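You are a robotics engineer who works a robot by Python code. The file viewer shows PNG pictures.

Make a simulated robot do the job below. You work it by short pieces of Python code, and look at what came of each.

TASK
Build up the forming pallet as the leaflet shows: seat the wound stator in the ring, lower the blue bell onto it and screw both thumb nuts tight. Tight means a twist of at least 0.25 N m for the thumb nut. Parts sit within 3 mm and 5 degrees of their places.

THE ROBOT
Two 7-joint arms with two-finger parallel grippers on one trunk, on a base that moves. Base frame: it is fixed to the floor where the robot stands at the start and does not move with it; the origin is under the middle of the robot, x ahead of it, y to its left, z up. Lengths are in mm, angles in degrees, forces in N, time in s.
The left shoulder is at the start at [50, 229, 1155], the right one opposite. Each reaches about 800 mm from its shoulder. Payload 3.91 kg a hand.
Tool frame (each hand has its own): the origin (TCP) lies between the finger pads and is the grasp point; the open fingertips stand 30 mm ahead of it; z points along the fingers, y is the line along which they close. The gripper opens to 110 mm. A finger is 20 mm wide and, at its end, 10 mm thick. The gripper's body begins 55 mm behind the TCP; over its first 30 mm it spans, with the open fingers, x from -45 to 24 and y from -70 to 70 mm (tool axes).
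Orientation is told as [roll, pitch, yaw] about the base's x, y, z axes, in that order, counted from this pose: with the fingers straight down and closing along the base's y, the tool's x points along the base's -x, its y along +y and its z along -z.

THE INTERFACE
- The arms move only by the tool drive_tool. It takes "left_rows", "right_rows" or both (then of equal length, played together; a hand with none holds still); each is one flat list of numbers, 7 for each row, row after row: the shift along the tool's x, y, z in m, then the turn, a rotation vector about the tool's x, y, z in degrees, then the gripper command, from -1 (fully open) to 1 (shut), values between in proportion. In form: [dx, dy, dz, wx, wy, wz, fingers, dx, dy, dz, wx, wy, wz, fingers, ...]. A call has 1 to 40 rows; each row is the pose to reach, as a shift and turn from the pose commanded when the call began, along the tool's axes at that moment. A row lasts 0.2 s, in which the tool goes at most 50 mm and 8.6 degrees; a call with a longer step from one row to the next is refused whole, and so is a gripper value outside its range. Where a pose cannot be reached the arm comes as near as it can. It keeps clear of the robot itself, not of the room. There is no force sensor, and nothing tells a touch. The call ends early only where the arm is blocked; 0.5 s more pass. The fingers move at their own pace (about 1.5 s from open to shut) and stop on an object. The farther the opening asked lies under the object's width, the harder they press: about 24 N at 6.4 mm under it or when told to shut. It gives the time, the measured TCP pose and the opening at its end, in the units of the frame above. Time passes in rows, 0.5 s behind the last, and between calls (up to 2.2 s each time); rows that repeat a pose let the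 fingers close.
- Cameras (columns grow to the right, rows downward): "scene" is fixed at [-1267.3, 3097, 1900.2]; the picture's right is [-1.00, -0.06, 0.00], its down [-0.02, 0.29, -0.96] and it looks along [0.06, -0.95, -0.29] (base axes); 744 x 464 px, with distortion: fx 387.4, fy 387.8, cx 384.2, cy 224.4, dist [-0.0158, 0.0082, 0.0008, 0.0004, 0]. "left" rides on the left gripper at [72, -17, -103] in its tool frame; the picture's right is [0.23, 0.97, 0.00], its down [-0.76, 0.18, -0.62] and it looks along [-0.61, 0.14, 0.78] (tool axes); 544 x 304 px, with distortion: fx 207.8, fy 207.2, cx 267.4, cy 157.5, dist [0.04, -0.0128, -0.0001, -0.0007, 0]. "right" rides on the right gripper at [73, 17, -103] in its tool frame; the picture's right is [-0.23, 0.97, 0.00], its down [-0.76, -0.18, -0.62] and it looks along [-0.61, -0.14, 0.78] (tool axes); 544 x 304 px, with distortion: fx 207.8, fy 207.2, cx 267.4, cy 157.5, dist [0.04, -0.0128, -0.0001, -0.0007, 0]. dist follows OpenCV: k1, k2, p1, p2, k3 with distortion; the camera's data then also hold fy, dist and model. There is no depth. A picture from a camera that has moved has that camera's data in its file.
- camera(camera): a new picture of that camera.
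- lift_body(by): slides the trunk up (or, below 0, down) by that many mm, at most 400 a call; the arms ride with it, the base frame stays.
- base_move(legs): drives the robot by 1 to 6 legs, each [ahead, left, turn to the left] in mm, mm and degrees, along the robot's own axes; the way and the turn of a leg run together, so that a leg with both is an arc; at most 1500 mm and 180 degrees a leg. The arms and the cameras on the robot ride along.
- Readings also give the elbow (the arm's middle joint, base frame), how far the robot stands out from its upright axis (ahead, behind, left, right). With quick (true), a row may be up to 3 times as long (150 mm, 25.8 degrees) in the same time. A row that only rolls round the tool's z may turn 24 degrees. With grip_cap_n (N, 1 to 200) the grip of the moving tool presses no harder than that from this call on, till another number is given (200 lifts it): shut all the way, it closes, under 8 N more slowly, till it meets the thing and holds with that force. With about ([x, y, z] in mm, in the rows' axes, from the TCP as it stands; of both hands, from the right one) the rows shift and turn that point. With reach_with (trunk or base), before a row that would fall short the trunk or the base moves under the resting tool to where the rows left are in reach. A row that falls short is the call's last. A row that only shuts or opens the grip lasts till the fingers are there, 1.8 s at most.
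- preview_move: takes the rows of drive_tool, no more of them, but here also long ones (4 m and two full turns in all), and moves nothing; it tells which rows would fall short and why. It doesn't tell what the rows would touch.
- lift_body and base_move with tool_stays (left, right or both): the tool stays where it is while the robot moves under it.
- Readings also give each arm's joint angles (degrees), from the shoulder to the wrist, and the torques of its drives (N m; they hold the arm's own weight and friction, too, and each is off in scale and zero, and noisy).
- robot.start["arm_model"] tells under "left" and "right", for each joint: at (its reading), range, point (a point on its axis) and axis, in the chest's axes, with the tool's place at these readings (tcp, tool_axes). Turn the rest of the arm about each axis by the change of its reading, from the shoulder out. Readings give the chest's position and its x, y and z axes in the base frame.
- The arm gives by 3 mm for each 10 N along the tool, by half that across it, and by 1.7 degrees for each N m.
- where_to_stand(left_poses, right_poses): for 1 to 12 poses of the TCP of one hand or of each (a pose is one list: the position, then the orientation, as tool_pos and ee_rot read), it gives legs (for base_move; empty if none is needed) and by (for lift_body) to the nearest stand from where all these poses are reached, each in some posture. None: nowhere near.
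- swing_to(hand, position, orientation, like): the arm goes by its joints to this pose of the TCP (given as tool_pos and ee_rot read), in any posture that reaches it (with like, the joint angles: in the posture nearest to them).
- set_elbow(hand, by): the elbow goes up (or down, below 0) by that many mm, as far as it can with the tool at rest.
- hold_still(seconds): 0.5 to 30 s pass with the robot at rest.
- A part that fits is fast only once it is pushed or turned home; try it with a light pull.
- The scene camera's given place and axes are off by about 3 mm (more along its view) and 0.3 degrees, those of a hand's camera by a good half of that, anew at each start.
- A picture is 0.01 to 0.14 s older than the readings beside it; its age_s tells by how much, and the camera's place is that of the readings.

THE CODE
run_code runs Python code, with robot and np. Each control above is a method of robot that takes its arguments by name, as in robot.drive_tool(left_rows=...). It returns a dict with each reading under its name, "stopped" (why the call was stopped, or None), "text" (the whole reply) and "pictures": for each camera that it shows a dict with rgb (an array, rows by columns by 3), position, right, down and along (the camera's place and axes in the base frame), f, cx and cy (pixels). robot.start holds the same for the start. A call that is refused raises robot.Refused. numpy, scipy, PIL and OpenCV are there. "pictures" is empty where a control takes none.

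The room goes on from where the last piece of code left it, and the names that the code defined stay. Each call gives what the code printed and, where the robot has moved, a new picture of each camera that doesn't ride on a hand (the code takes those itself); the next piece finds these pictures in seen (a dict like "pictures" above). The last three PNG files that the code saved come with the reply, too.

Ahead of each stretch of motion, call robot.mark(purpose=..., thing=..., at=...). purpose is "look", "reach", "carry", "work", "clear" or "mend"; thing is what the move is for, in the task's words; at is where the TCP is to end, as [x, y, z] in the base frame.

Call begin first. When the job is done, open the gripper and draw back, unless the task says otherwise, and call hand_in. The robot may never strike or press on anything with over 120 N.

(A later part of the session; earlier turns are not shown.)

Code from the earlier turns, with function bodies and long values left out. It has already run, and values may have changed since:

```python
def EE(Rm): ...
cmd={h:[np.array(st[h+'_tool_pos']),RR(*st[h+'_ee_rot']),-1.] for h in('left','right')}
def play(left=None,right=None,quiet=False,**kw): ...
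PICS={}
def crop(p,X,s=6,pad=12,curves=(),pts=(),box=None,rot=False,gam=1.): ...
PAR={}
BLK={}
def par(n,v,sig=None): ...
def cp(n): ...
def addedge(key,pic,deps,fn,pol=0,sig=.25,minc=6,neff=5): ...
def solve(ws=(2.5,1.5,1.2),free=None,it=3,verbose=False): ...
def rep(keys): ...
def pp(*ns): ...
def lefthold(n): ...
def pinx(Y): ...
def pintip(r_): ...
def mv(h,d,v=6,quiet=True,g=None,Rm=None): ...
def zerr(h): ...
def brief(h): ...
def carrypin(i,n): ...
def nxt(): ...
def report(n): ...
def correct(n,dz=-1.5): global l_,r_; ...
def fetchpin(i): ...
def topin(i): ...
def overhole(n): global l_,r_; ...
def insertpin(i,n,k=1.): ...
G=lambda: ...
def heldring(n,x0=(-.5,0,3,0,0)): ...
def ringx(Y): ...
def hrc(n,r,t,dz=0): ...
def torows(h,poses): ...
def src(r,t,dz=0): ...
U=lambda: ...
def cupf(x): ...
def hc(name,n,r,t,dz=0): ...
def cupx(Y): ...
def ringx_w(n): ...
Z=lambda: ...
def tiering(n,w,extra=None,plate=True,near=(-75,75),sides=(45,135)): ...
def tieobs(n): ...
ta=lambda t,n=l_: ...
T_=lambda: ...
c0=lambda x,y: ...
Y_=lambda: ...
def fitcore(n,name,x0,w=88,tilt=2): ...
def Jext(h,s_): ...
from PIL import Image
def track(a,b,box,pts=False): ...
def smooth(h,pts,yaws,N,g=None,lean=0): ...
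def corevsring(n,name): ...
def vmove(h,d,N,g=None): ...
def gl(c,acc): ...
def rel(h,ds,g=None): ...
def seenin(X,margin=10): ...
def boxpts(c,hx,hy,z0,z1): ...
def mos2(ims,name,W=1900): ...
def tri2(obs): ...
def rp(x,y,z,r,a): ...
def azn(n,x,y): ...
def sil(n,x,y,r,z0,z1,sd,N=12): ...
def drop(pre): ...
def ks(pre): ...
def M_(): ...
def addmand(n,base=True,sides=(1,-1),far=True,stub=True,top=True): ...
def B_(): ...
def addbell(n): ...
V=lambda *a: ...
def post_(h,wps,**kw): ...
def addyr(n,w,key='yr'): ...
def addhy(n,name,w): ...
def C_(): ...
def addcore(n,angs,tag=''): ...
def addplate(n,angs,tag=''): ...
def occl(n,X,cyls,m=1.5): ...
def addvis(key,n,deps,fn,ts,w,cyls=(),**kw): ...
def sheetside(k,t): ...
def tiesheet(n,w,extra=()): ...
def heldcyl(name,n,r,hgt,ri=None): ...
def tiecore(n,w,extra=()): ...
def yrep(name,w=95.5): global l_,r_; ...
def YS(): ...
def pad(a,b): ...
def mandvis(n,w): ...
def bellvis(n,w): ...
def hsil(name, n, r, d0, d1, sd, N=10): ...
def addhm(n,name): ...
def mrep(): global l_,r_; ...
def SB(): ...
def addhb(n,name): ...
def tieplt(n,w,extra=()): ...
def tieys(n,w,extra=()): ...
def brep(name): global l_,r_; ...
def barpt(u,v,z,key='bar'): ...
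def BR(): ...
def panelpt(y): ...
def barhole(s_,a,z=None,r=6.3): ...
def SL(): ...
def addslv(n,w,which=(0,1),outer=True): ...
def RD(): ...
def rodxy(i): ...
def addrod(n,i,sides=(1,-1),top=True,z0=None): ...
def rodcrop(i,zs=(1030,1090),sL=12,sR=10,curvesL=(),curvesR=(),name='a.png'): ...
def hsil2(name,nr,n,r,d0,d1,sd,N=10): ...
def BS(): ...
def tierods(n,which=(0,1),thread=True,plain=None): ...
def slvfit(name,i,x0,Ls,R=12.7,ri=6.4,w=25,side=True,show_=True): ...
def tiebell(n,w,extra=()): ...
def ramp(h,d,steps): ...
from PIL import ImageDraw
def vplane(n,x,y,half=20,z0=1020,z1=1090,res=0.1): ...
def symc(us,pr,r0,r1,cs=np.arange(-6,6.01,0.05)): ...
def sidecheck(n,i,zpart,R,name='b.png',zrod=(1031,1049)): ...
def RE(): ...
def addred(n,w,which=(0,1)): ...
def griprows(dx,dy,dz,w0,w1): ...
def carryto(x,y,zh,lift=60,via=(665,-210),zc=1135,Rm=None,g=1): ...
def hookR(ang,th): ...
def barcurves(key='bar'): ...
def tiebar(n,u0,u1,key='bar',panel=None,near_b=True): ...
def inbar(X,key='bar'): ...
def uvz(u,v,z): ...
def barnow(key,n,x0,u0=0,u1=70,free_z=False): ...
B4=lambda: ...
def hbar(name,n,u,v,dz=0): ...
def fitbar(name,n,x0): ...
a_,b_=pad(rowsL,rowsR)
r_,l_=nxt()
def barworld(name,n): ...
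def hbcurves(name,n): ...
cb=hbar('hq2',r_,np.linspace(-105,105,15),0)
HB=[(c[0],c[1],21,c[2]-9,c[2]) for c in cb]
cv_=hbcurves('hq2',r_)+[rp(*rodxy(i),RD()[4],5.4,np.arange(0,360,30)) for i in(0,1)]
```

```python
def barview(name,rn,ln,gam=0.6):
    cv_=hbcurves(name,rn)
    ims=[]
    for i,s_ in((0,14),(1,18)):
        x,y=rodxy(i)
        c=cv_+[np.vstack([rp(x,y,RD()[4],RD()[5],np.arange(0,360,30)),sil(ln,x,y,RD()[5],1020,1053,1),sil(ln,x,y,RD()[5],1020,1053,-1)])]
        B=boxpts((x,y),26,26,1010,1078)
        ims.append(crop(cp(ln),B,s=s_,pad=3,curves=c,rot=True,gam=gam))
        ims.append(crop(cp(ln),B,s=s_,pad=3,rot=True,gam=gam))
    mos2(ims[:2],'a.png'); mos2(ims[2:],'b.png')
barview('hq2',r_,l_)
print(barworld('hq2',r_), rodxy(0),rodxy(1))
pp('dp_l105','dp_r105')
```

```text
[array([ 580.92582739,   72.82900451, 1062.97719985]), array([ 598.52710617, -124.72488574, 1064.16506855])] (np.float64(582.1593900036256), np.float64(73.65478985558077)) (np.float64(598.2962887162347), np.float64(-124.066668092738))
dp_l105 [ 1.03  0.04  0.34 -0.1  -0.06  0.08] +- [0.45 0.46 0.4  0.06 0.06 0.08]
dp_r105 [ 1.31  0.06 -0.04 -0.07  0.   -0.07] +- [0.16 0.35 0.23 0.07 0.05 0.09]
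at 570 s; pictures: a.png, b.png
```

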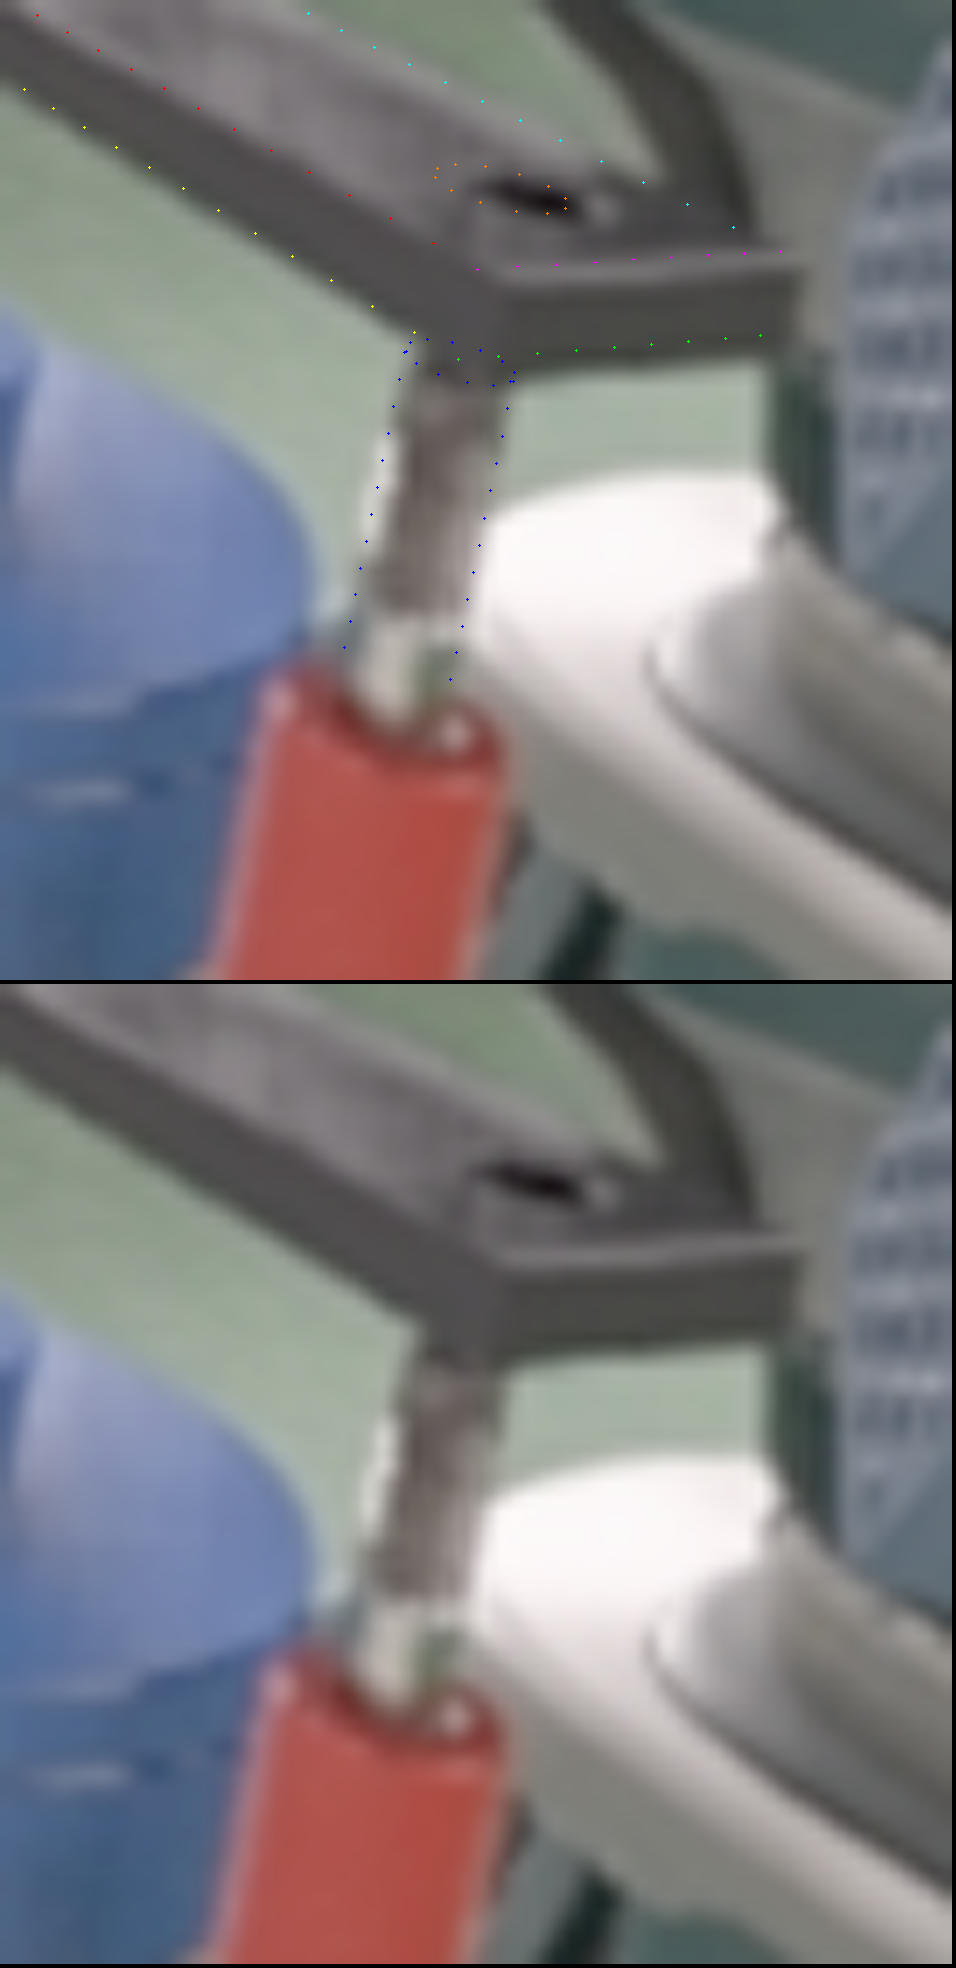

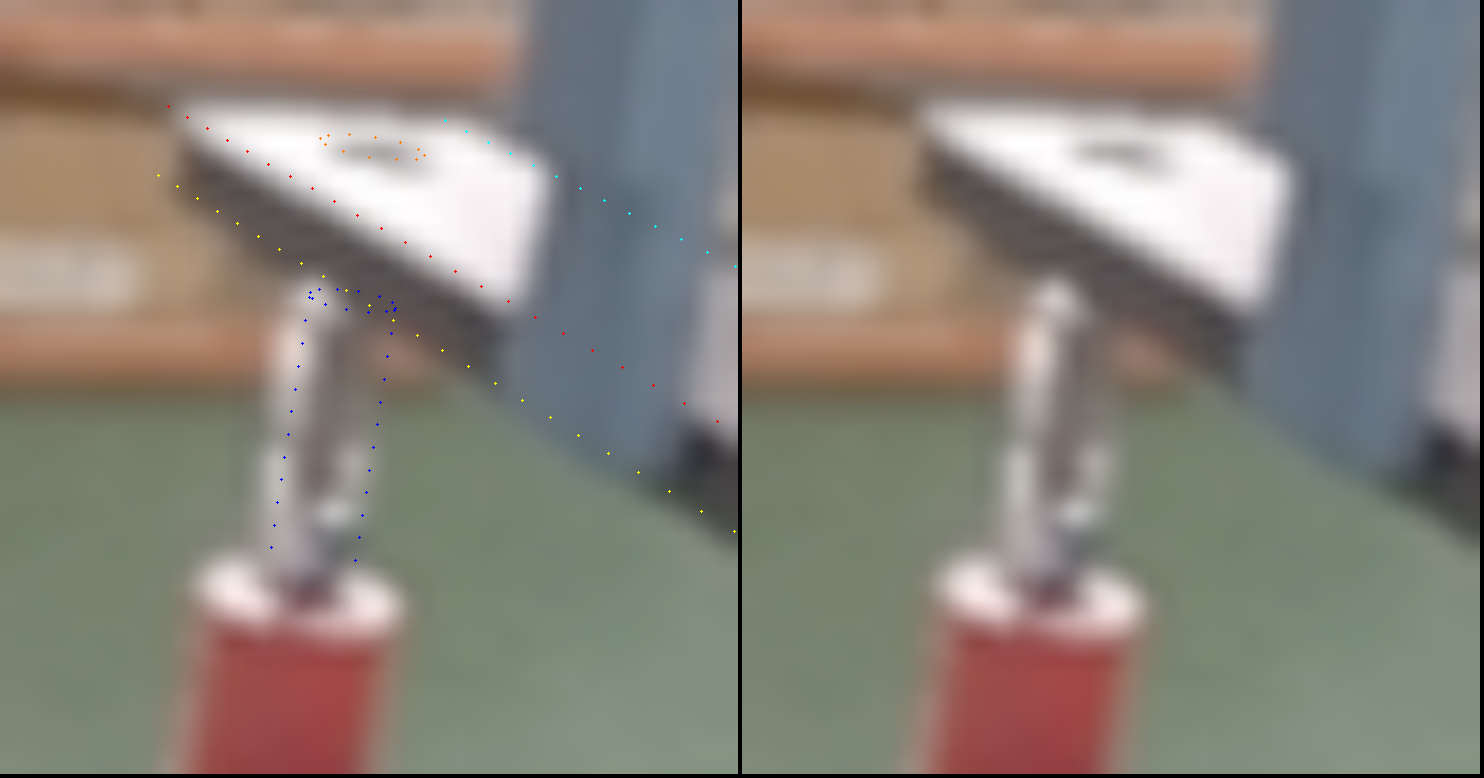

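```python
def fitbar2(name,rn,ln,x0,ws=(3,2,1.5,1.2)):
    par(name,x0,[4,1,1.5,1,1.5,0.5]); drop(name+'_'); par('blen',[117.3,9.0],[0.7,0.5])
    L=lambda:PAR['blen'][0]; T=lambda:PAR['blen'][1]
    addedge(f'{name}_a_{rn}',rn,[name],lambda:hbar(name,rn,np.linspace(14,62,14),-19.8))
    addedge(f'{name}_b_{rn}',rn,[name],lambda:hbar(name,rn,np.linspace(14,62,14),19.8))
    addedge(f'{name}_c_{rn}',rn,[name],lambda:hbar(name,rn,np.linspace(-48,-18,8),-19.8),neff=3)
    addedge(f'{name}_e_{ln}',ln,[name,'blen'],lambda:hbar(name,rn,L(),np.linspace(-14,10,8),T()),neff=3)
    addedge(f'{name}_f_{ln}',ln,[name,'blen'],lambda:hbar(name,rn,np.linspace(35,100,14),20,T()),neff=4)
    addedge(f'{name}_g_{ln}',ln,[name,'blen'],lambda:hbar(name,rn,np.linspace(30,90,14),-20,0),neff=4)
    addedge(f'{name}_h_{ln}',ln,[name,'blen'],lambda:hbar(name,rn,-L(),np.linspace(-15,15,8),0),neff=3)
    addedge(f'{name}_i_{ln}',ln,[name,'blen'],lambda:hbar(name,rn,np.linspace(-110,-40,10),20,0),neff=3)
    solve(ws=ws,free=[name,'blen']); pp(name,'blen'); rep(ks(name+'_'))
x0=PAR['hq2'].copy(); x0[0]=4.5
fitbar2('hq3',r_,l_,x0)
barview('hq3',r_,l_)
for i,b in enumerate(barworld('hq3',r_)): print(b, b[:2]-np.array(rodxy(i)))
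```

```text
hq3 [ 3.700e+00 -2.000e-02  2.395e+01 -2.300e-01 -4.500e-01  7.600e-01] +- [0.73 0.08 0.17 0.1  0.14 0.38]
blen [117.88   9.81] +- [0.64 0.31]
hq3_a_r105 n14 0.04/0.07; hq3_b_r105 n14 0.01/0.11; hq3_c_r105 n8 -0.03/0.07; hq3_e_l105 n8 -0.14/0.15; hq3_f_l105 n14 0.07/0.09; hq3_g_l105 n5 -0.25/0.25; hq3_h_l105 n8 0.17/0.17; hq3_i_l105 n10 0.30/0.30
[ 580.50773881   75.99021065 1062.83929896] [-1.65165119  2.33542079]
[ 598.26066359 -121.54862293 1064.25297902] [-0.03562513  2.51804517]
at 570 s; pictures: a.png, b.png
```

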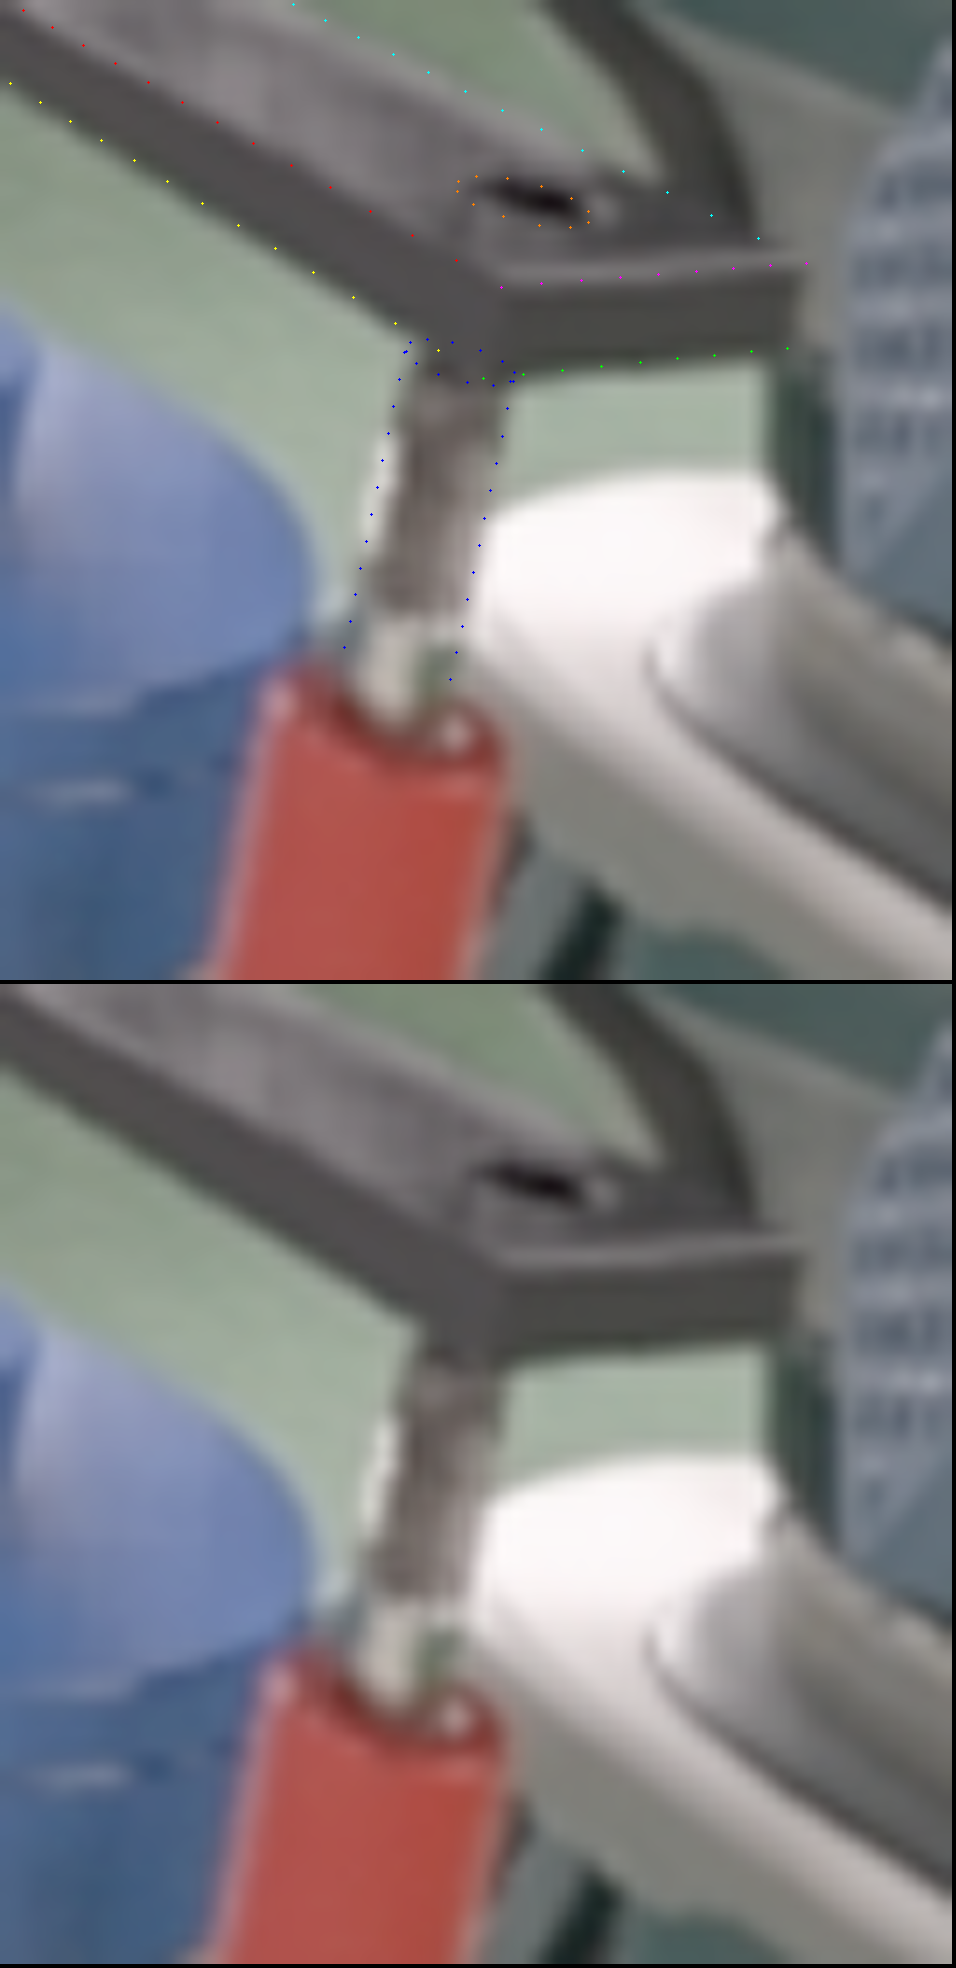

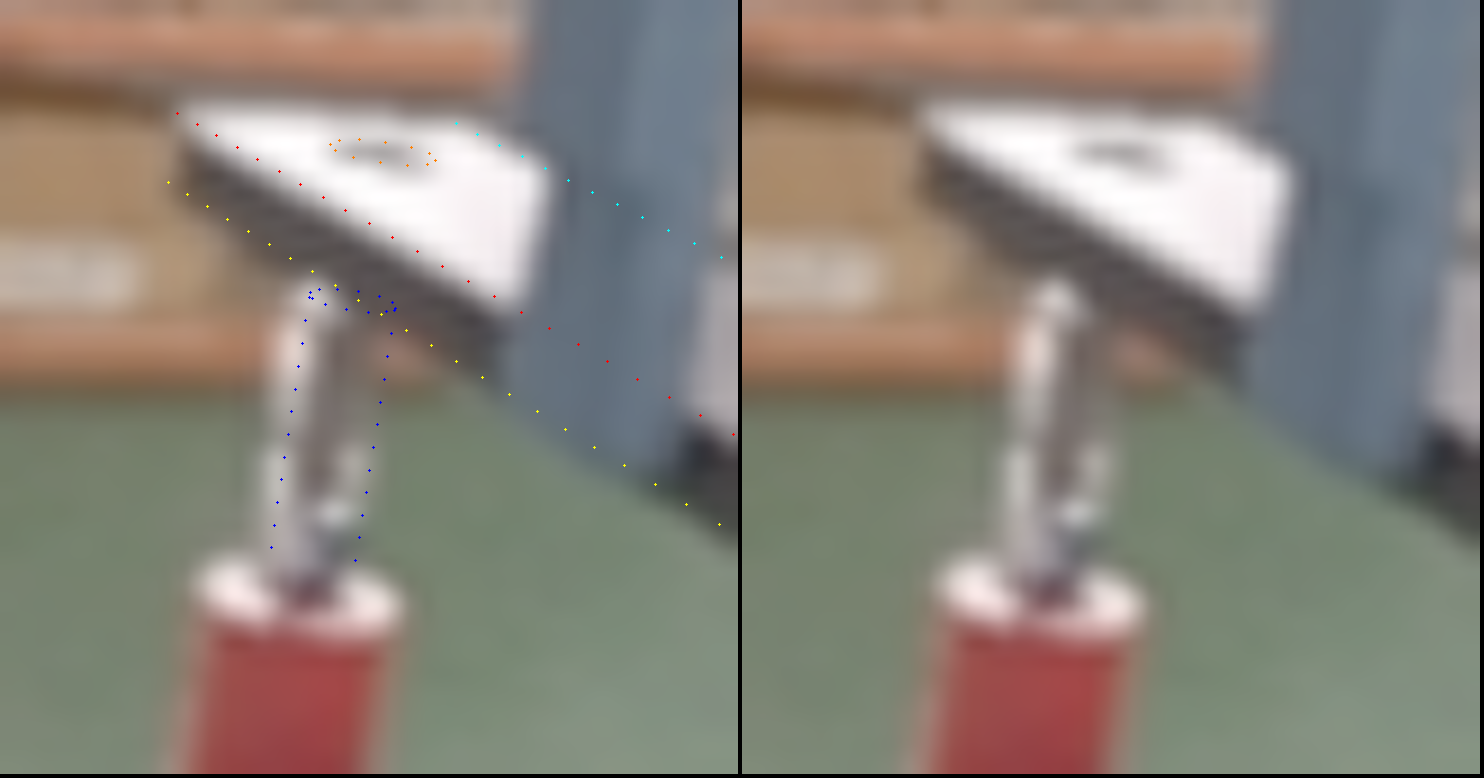

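```python
robot.mark(purpose='carry',thing='black bar',at=[590.5,-27.8,1047.5])
Rp=hookR(4.72-0.45,0)
print(EE(Rp) if callable(EE) else None)
p0=cmd['right'][0].copy(); R00=cmd['right'][1]
rows=[]
for a,z in((.5,-2),(.9,-4),(1,-5.2),(1,-6)):
    rows.append((p0+V(0.85*a,-2.7*a,z),hookR(4.72-0.45*a,0),1))
play(right=rows)
r_,l_=nxt()
print(zerr('right'))
print(ks('')[-40:])
```

```text
[  0.     0.   -85.73]
t 571.1 stopped None
right [589.4, -28.5, 1091.2] [-0.1, -0.1, -85.6] w 39.8 err [-1.2 -0.6  1.2] q [128.0, 14.7, -97.9, 119.0, -55.8, 75.8, 12.4] tq [13.15, 3.02, 6.52, -6.04, 0.03, -0.16, -0.07] elbow [658.6, -317.2, 1344.0]
[ 590.1  -28.6 1091.5] [-1.600e-01 -5.000e-02 -8.559e+01]
1.2000000000000455
['pn_r99', 'bar2_nb_r100', 'bar2_nt_r100', 'bar2_ft_r100', 'bar3_nb_r101', 'bar3_nt_r101', 'bar3_ft_r101', 'bar4_nt_r102', 'bar4_ft_r102', 'bar4_e_r102', 'bar4_h_r102', 'hq0_a_r103', 'hq0_b_r103', 'hq0_c_r103', 'hq1_a_r104', 'hq1_b_r104', 'hq1_c_r104', 'hq2_a_r105', 'hq2_b_r105', 'hq2_c_r105', 'sh0r105#0_r105', 'sh2r105#0_r105', 'sh3r105#0_r105', 'ptr105#0_r105', 'bor105#0_r105', 'bor105#1_r105', 'sh0l105#0_l105', 'sh2l105#0_l105', 'sh3l105#0_l105', 'bol105#0_l105', 'bol105#1_l105', 'ptl105#0_l105', 'hq3_a_r105', 'hq3_b_r105', 'hq3_c_r105', 'hq3_e_l105', 'hq3_f_l105', 'hq3_g_l105', 'hq3_h_l105', 'hq3_i_l105']
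at 571 s; pictures: scene
```

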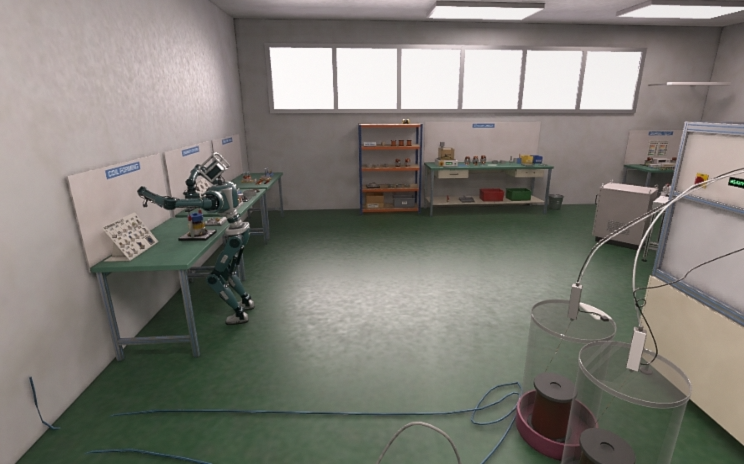

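```python
def tieall(rn,ln,w=39.8):
    HBn=[(o[0],o[1],o[2],o[3]+(cmd['right'][0][2]-1096),o[4]+(cmd['right'][0][2]-1096)) for o in HB]
    for n,ww in((rn,w),(ln,107.5)):
        tiesheet(n,ww,HBn); tiebell(n,ww,HBn); tieplt(n,ww,HBn)
    solve(ws=(3,1.5,1.2),free=['dp_'+rn,'dp_'+ln]); pp('dp_'+rn,'dp_'+ln)
tieall(r_,l_)
fitbar2('hq4',r_,l_,PAR['hq3'].copy())
barview('hq4',r_,l_)
for i,b in enumerate(barworld('hq4',r_)): print(b, b[:2]-np.array(rodxy(i)))
```

```text
dp_r106 [ 0.37 -0.54 -0.74  0.01  0.06 -0.04] +- [0.16 0.35 0.23 0.08 0.05 0.09]
dp_l106 [ 0.9   0.02  0.27 -0.1  -0.08  0.08] +- [0.45 0.46 0.4  0.06 0.06 0.08]
hq4 [ 4.28 -0.05 24.09 -0.19 -0.33  1.08] +- [0.56 0.08 0.15 0.09 0.11 0.34]
blen [117.98   9.83] +- [0.38 0.16]
hq4_a_r106 n14 0.05/0.08; hq4_b_r106 n14 -0.07/0.13; hq4_c_r106 n8 0.02/0.09; hq4_e_l106 n8 0.00/0.15; hq4_f_l106 n14 0.02/0.11; hq4_g_l106 n4 -0.12/0.12; hq4_h_l106 n8 0.16/0.17; hq4_i_l106 n10 0.14/0.14
[ 582.55301295   73.89816082 1057.49151656] [0.39362295 0.24337096]
[ 598.38277023 -123.80626021 1058.55748672] [0.08648152 0.26040789]
at 571 s; pictures: a.png, b.png
```

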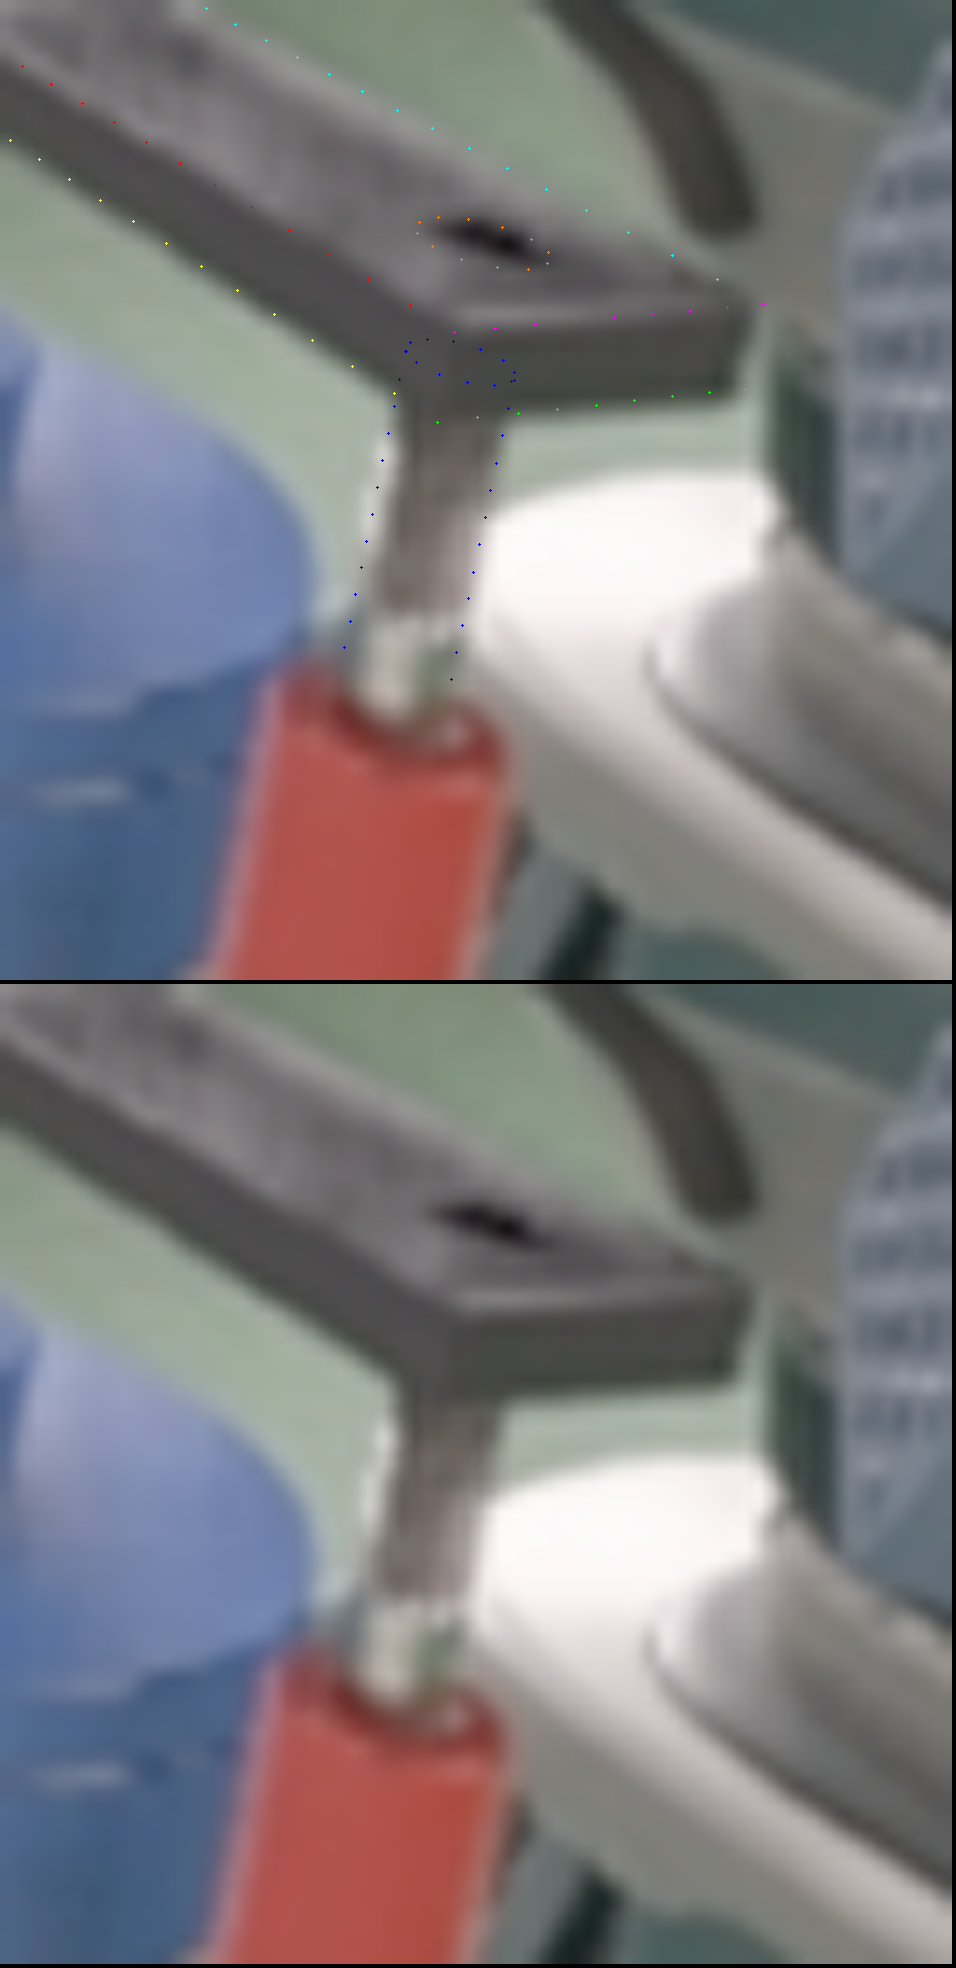

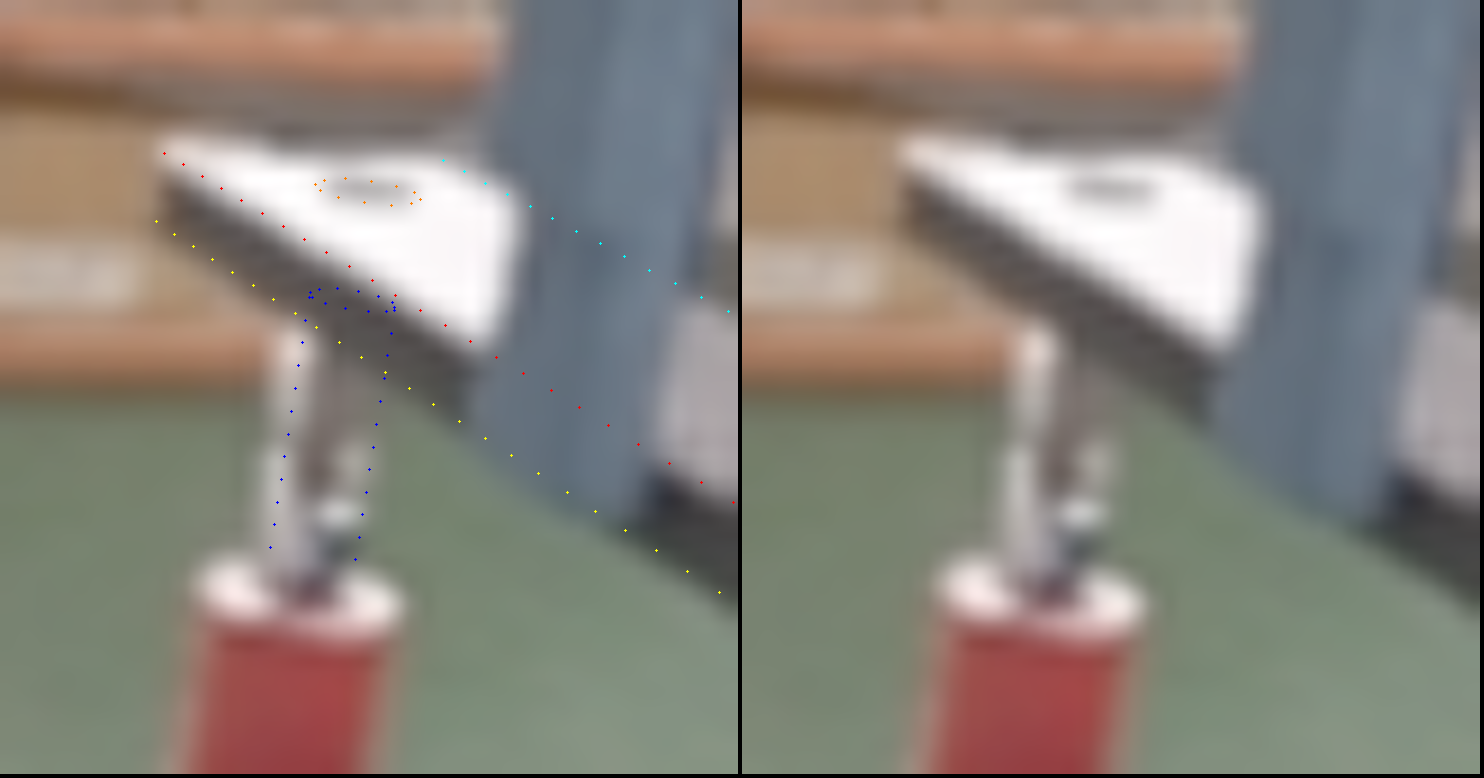

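```python
ims=[]
for i in(0,1):
    us,zs,im,e=vplane(l_,*rodxy(i),half=30,z0=1000,z1=1080)
    im=255*(np.clip(im,0,255)/255)**0.7
    I=Image.fromarray(im.astype(np.uint8)); d=ImageDraw.Draw(I)
    for s_ in(-5.4,0,5.4):
        for y in range(0,800,12): d.line([(s_+30)*10,y,(s_+30)*10,y+2],fill=(255,0,0))
    for s_ in range(-25,26,5): d.line([(s_+30)*10,0,(s_+30)*10,10],fill=(255,255,0))
    ims.append(np.array(I)); print(e)
mos2(ims,'a.png')
```

```text
[-0.74798303  0.66371785  0.        ]
[-0.9180412  0.396485   0.       ]
at 571 s; pictures: a.png
```

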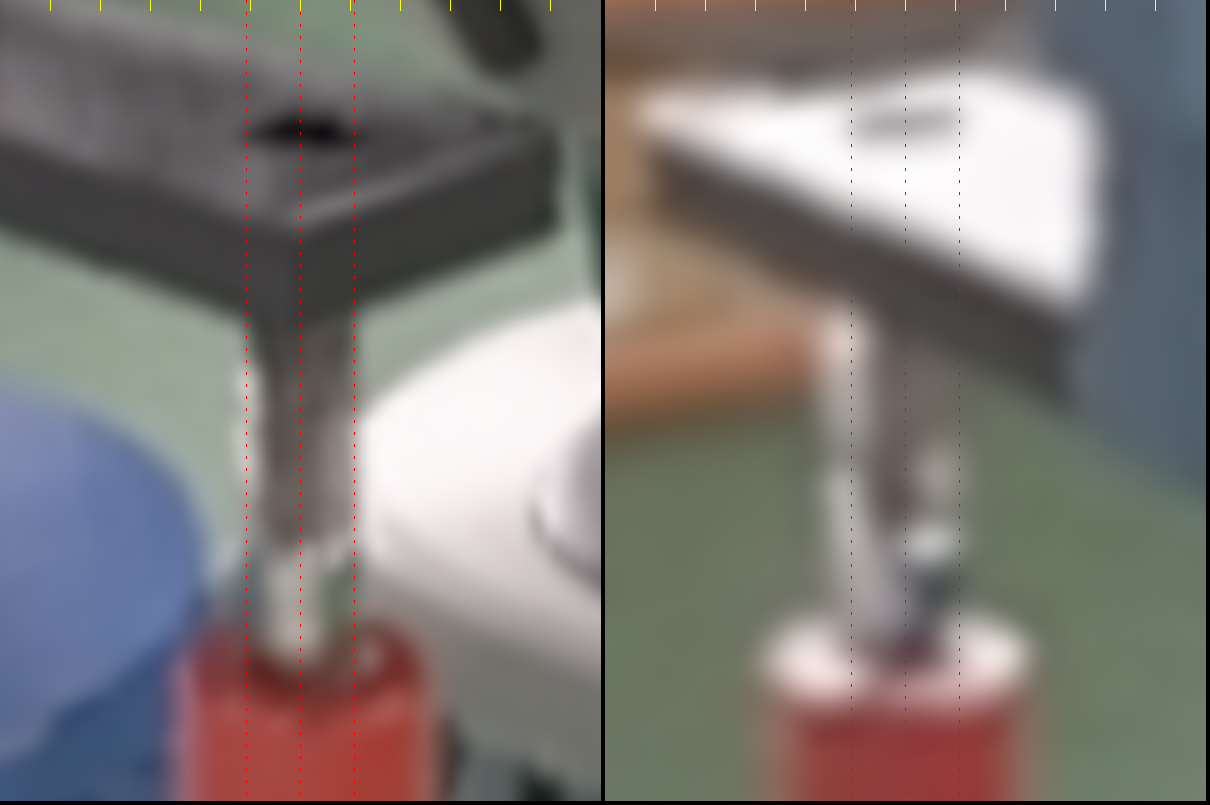

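```python
rows=rel('right',[(0.2,-0.4,-1.5),(0.25,-0.5,-3),(0.25,-0.5,-4.5),(0.25,-0.5,-6),(0.25,-0.5,-7.5),(0.25,-0.5,-9)])
play(right=rows)
r_,l_=nxt()
print(zerr('right'))
tieall(r_,l_)
fitbar2('hq5',r_,l_,PAR['hq4'].copy())
barview('hq5',r_,l_)
for i,b in enumerate(barworld('hq5',r_)): print(b, b[:2]-np.array(rodxy(i)))
```

```text
t 572.5 stopped None
right [589.3, -27.5, 1081.3] [-0.2, -0.2, -85.4] w 39.8 err [-1.5  0.9  0.3] q [127.3, 14.4, -98.7, 119.7, -57.0, 74.8, 13.0] tq [12.8, 2.21, 6.47, -5.5, 0.42, -0.22, -0.01] elbow [660.3, -307.6, 1342.7]
[ 589.8  -28.2 1082.4] [ -0.19  -0.13 -85.41]
0.2999999999999545
dp_r107 [ 0.53 -0.08 -1.22 -0.03  0.06 -0.  ] +- [0.15 0.34 0.21 0.08 0.04 0.09]
dp_l107 [ 0.96 -0.09  0.27 -0.08 -0.05  0.09] +- [0.45 0.46 0.4  0.06 0.06 0.08]
hq5 [ 3.040e+00 -1.000e-02  2.386e+01 -2.700e-01 -3.900e-01  1.000e+00] +- [0.53 0.08 0.17 0.1  0.11 0.35]
blen [118.15   9.76] +- [0.31 0.13]
hq5_a_r107 n14 0.14/0.14; hq5_b_r107 n14 -0.11/0.17; hq5_c_r107 n8 -0.02/0.07; hq5_e_l107 n8 -0.03/0.12; hq5_f_l107 n14 -0.03/0.06; hq5_g_l107 n2 -0.16/0.16; hq5_h_l107 n8 0.19/0.19; hq5_i_l107 n10 0.15/0.15
[ 581.95834551   72.66014561 1048.53329275] [-0.2010445  -0.99464425]
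[ 598.74689349 -124.96112445 1050.18673662] [ 0.45060477 -0.89445636]
at 573 s; pictures: scene, a.png, b.png
```

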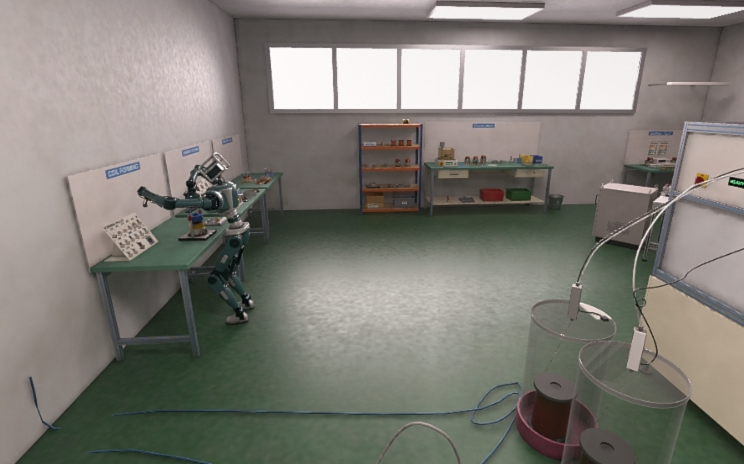

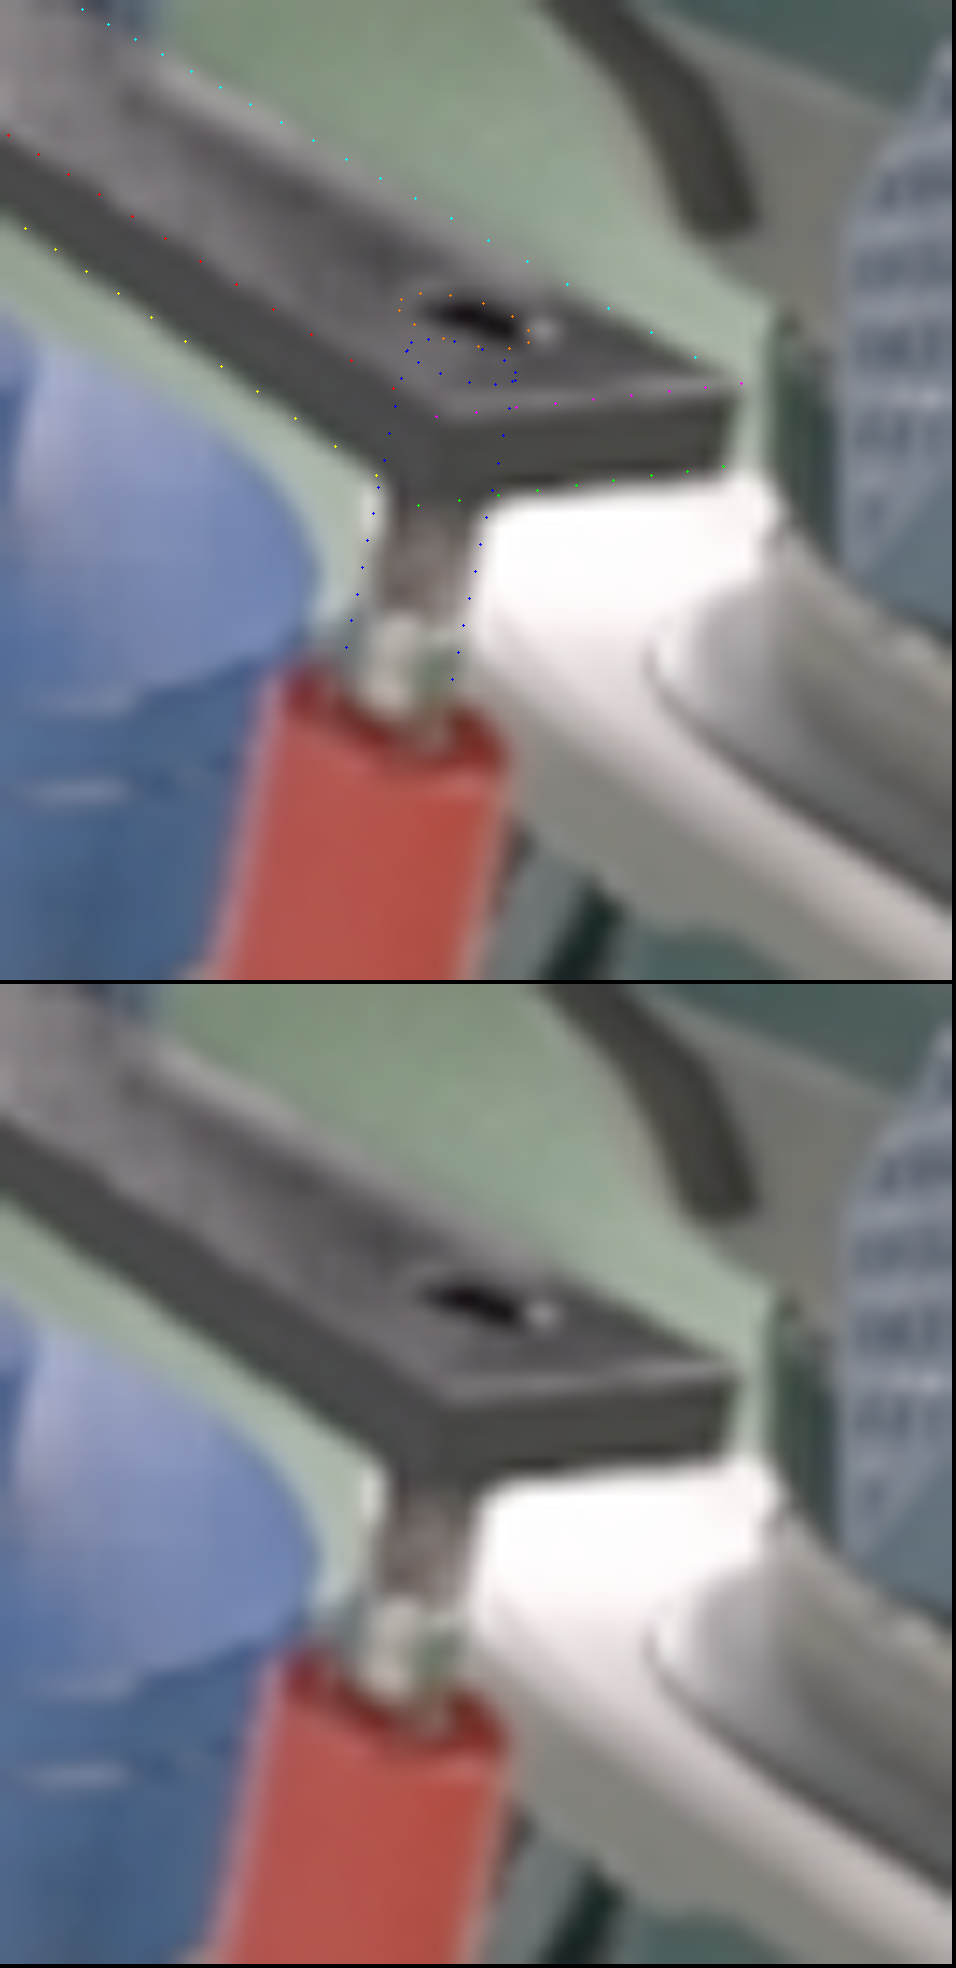

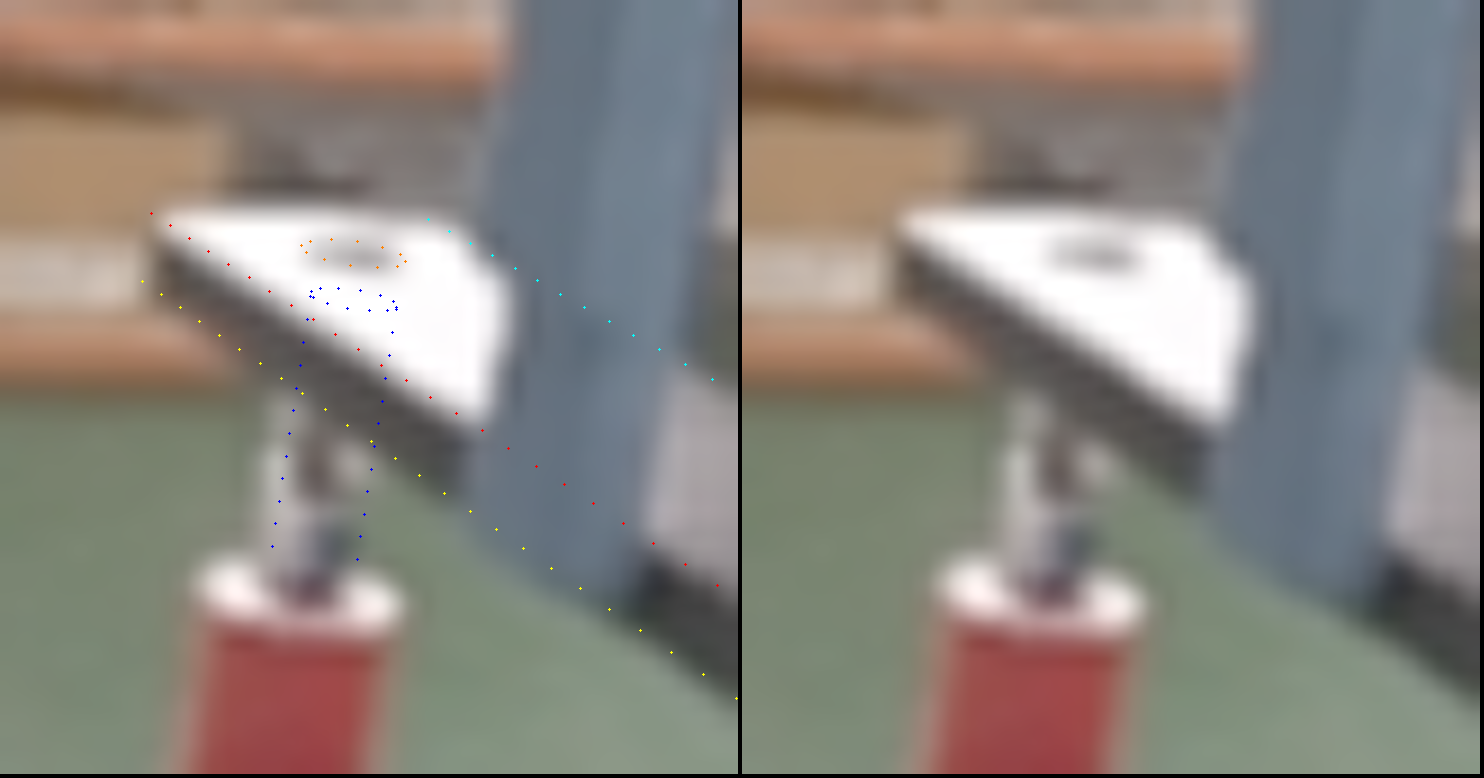

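```python
play(right=ramp('right',(0,0.2,-24),[3,4.5,5,5,4,2.5]))
print(zerr('right'))
if zerr('right')<2.4:
    play(right=ramp('right',(0,0,-10),[2.5,2.5,2,1.5,1,0.5]))
    print(zerr('right'))
r_,l_=nxt()
tieall(r_,l_)
fitbar2('hq6',r_,l_,PAR['hq5'].copy())
for i,b in enumerate(barworld('hq6',r_)): print(b, b[:2]-np.array(rodxy(i)))
mos2([crop(cp(l_),boxpts((590,-25),40,125,970,1070),s=9,pad=4,rot=True,gam=0.7)],'a.png')
```

```text
t 574.1 stopped None
right [589.3, -26.6, 1057.8] [-0.1, -0.1, -85.5] w 39.8 err [-1.5  1.6  0.8] q [125.2, 13.4, -101.2, 121.2, -60.4, 71.8, 14.6] tq [13.43, 2.93, 6.52, -5.66, 0.04, -0.17, -0.07] elbow [665.7, -306.8, 1335.1]
0.7999999999999545
t 575.4 stopped None
right [590.4, -28.1, 1050.1] [-0.1, -0.1, -85.5] w 39.8 err [-0.4  0.1  3.1] q [124.6, 13.2, -102.0, 121.7, -61.6, 70.9, 15.2] tq [11.72, 1.95, 5.32, -4.88, -0.08, -0.13, -0.15] elbow [668.5, -302.0, 1330.4]
3.099999999999909
[ 590.7  -27.8 1050.3] [ -0.17  -0.1  -85.54]
dp_r108 [ 0.47 -1.04 -0.52 -0.1   0.03 -0.09] +- [0.12 0.29 0.17 0.09 0.04 0.09]
dp_l108 [ 0.71  0.08  0.38 -0.1  -0.09  0.1 ] +- [0.45 0.53 0.46 0.06 0.06 0.08]
hq6 [ 3.630e+00 -2.000e-02  2.366e+01  3.000e-02  7.000e-02  5.900e-01] +- [0.45 0.09 0.18 0.1  0.11 0.36]
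blen [118.23   9.73] +- [0.26 0.11]
hq6_a_r108 n14 -0.08/0.11; hq6_b_r108 n9 0.41/0.52; hq6_c_r108 n8 -0.04/0.08; hq6_e_l108 n8 -0.10/0.20; hq6_f_l108 n13 -0.11/0.24; hq6_g_l108 n13 0.21/0.27; hq6_h_l108 n6 0.04/0.13; hq6_i_l108 n10 0.10/0.12
[ 583.47340339   73.87227536 1017.20322021] [1.31401339 0.2174855 ]
[ 598.29198104 -123.91297705 1017.60232695] [-0.00430768  0.15369104]
at 575 s; pictures: scene, a.png
```

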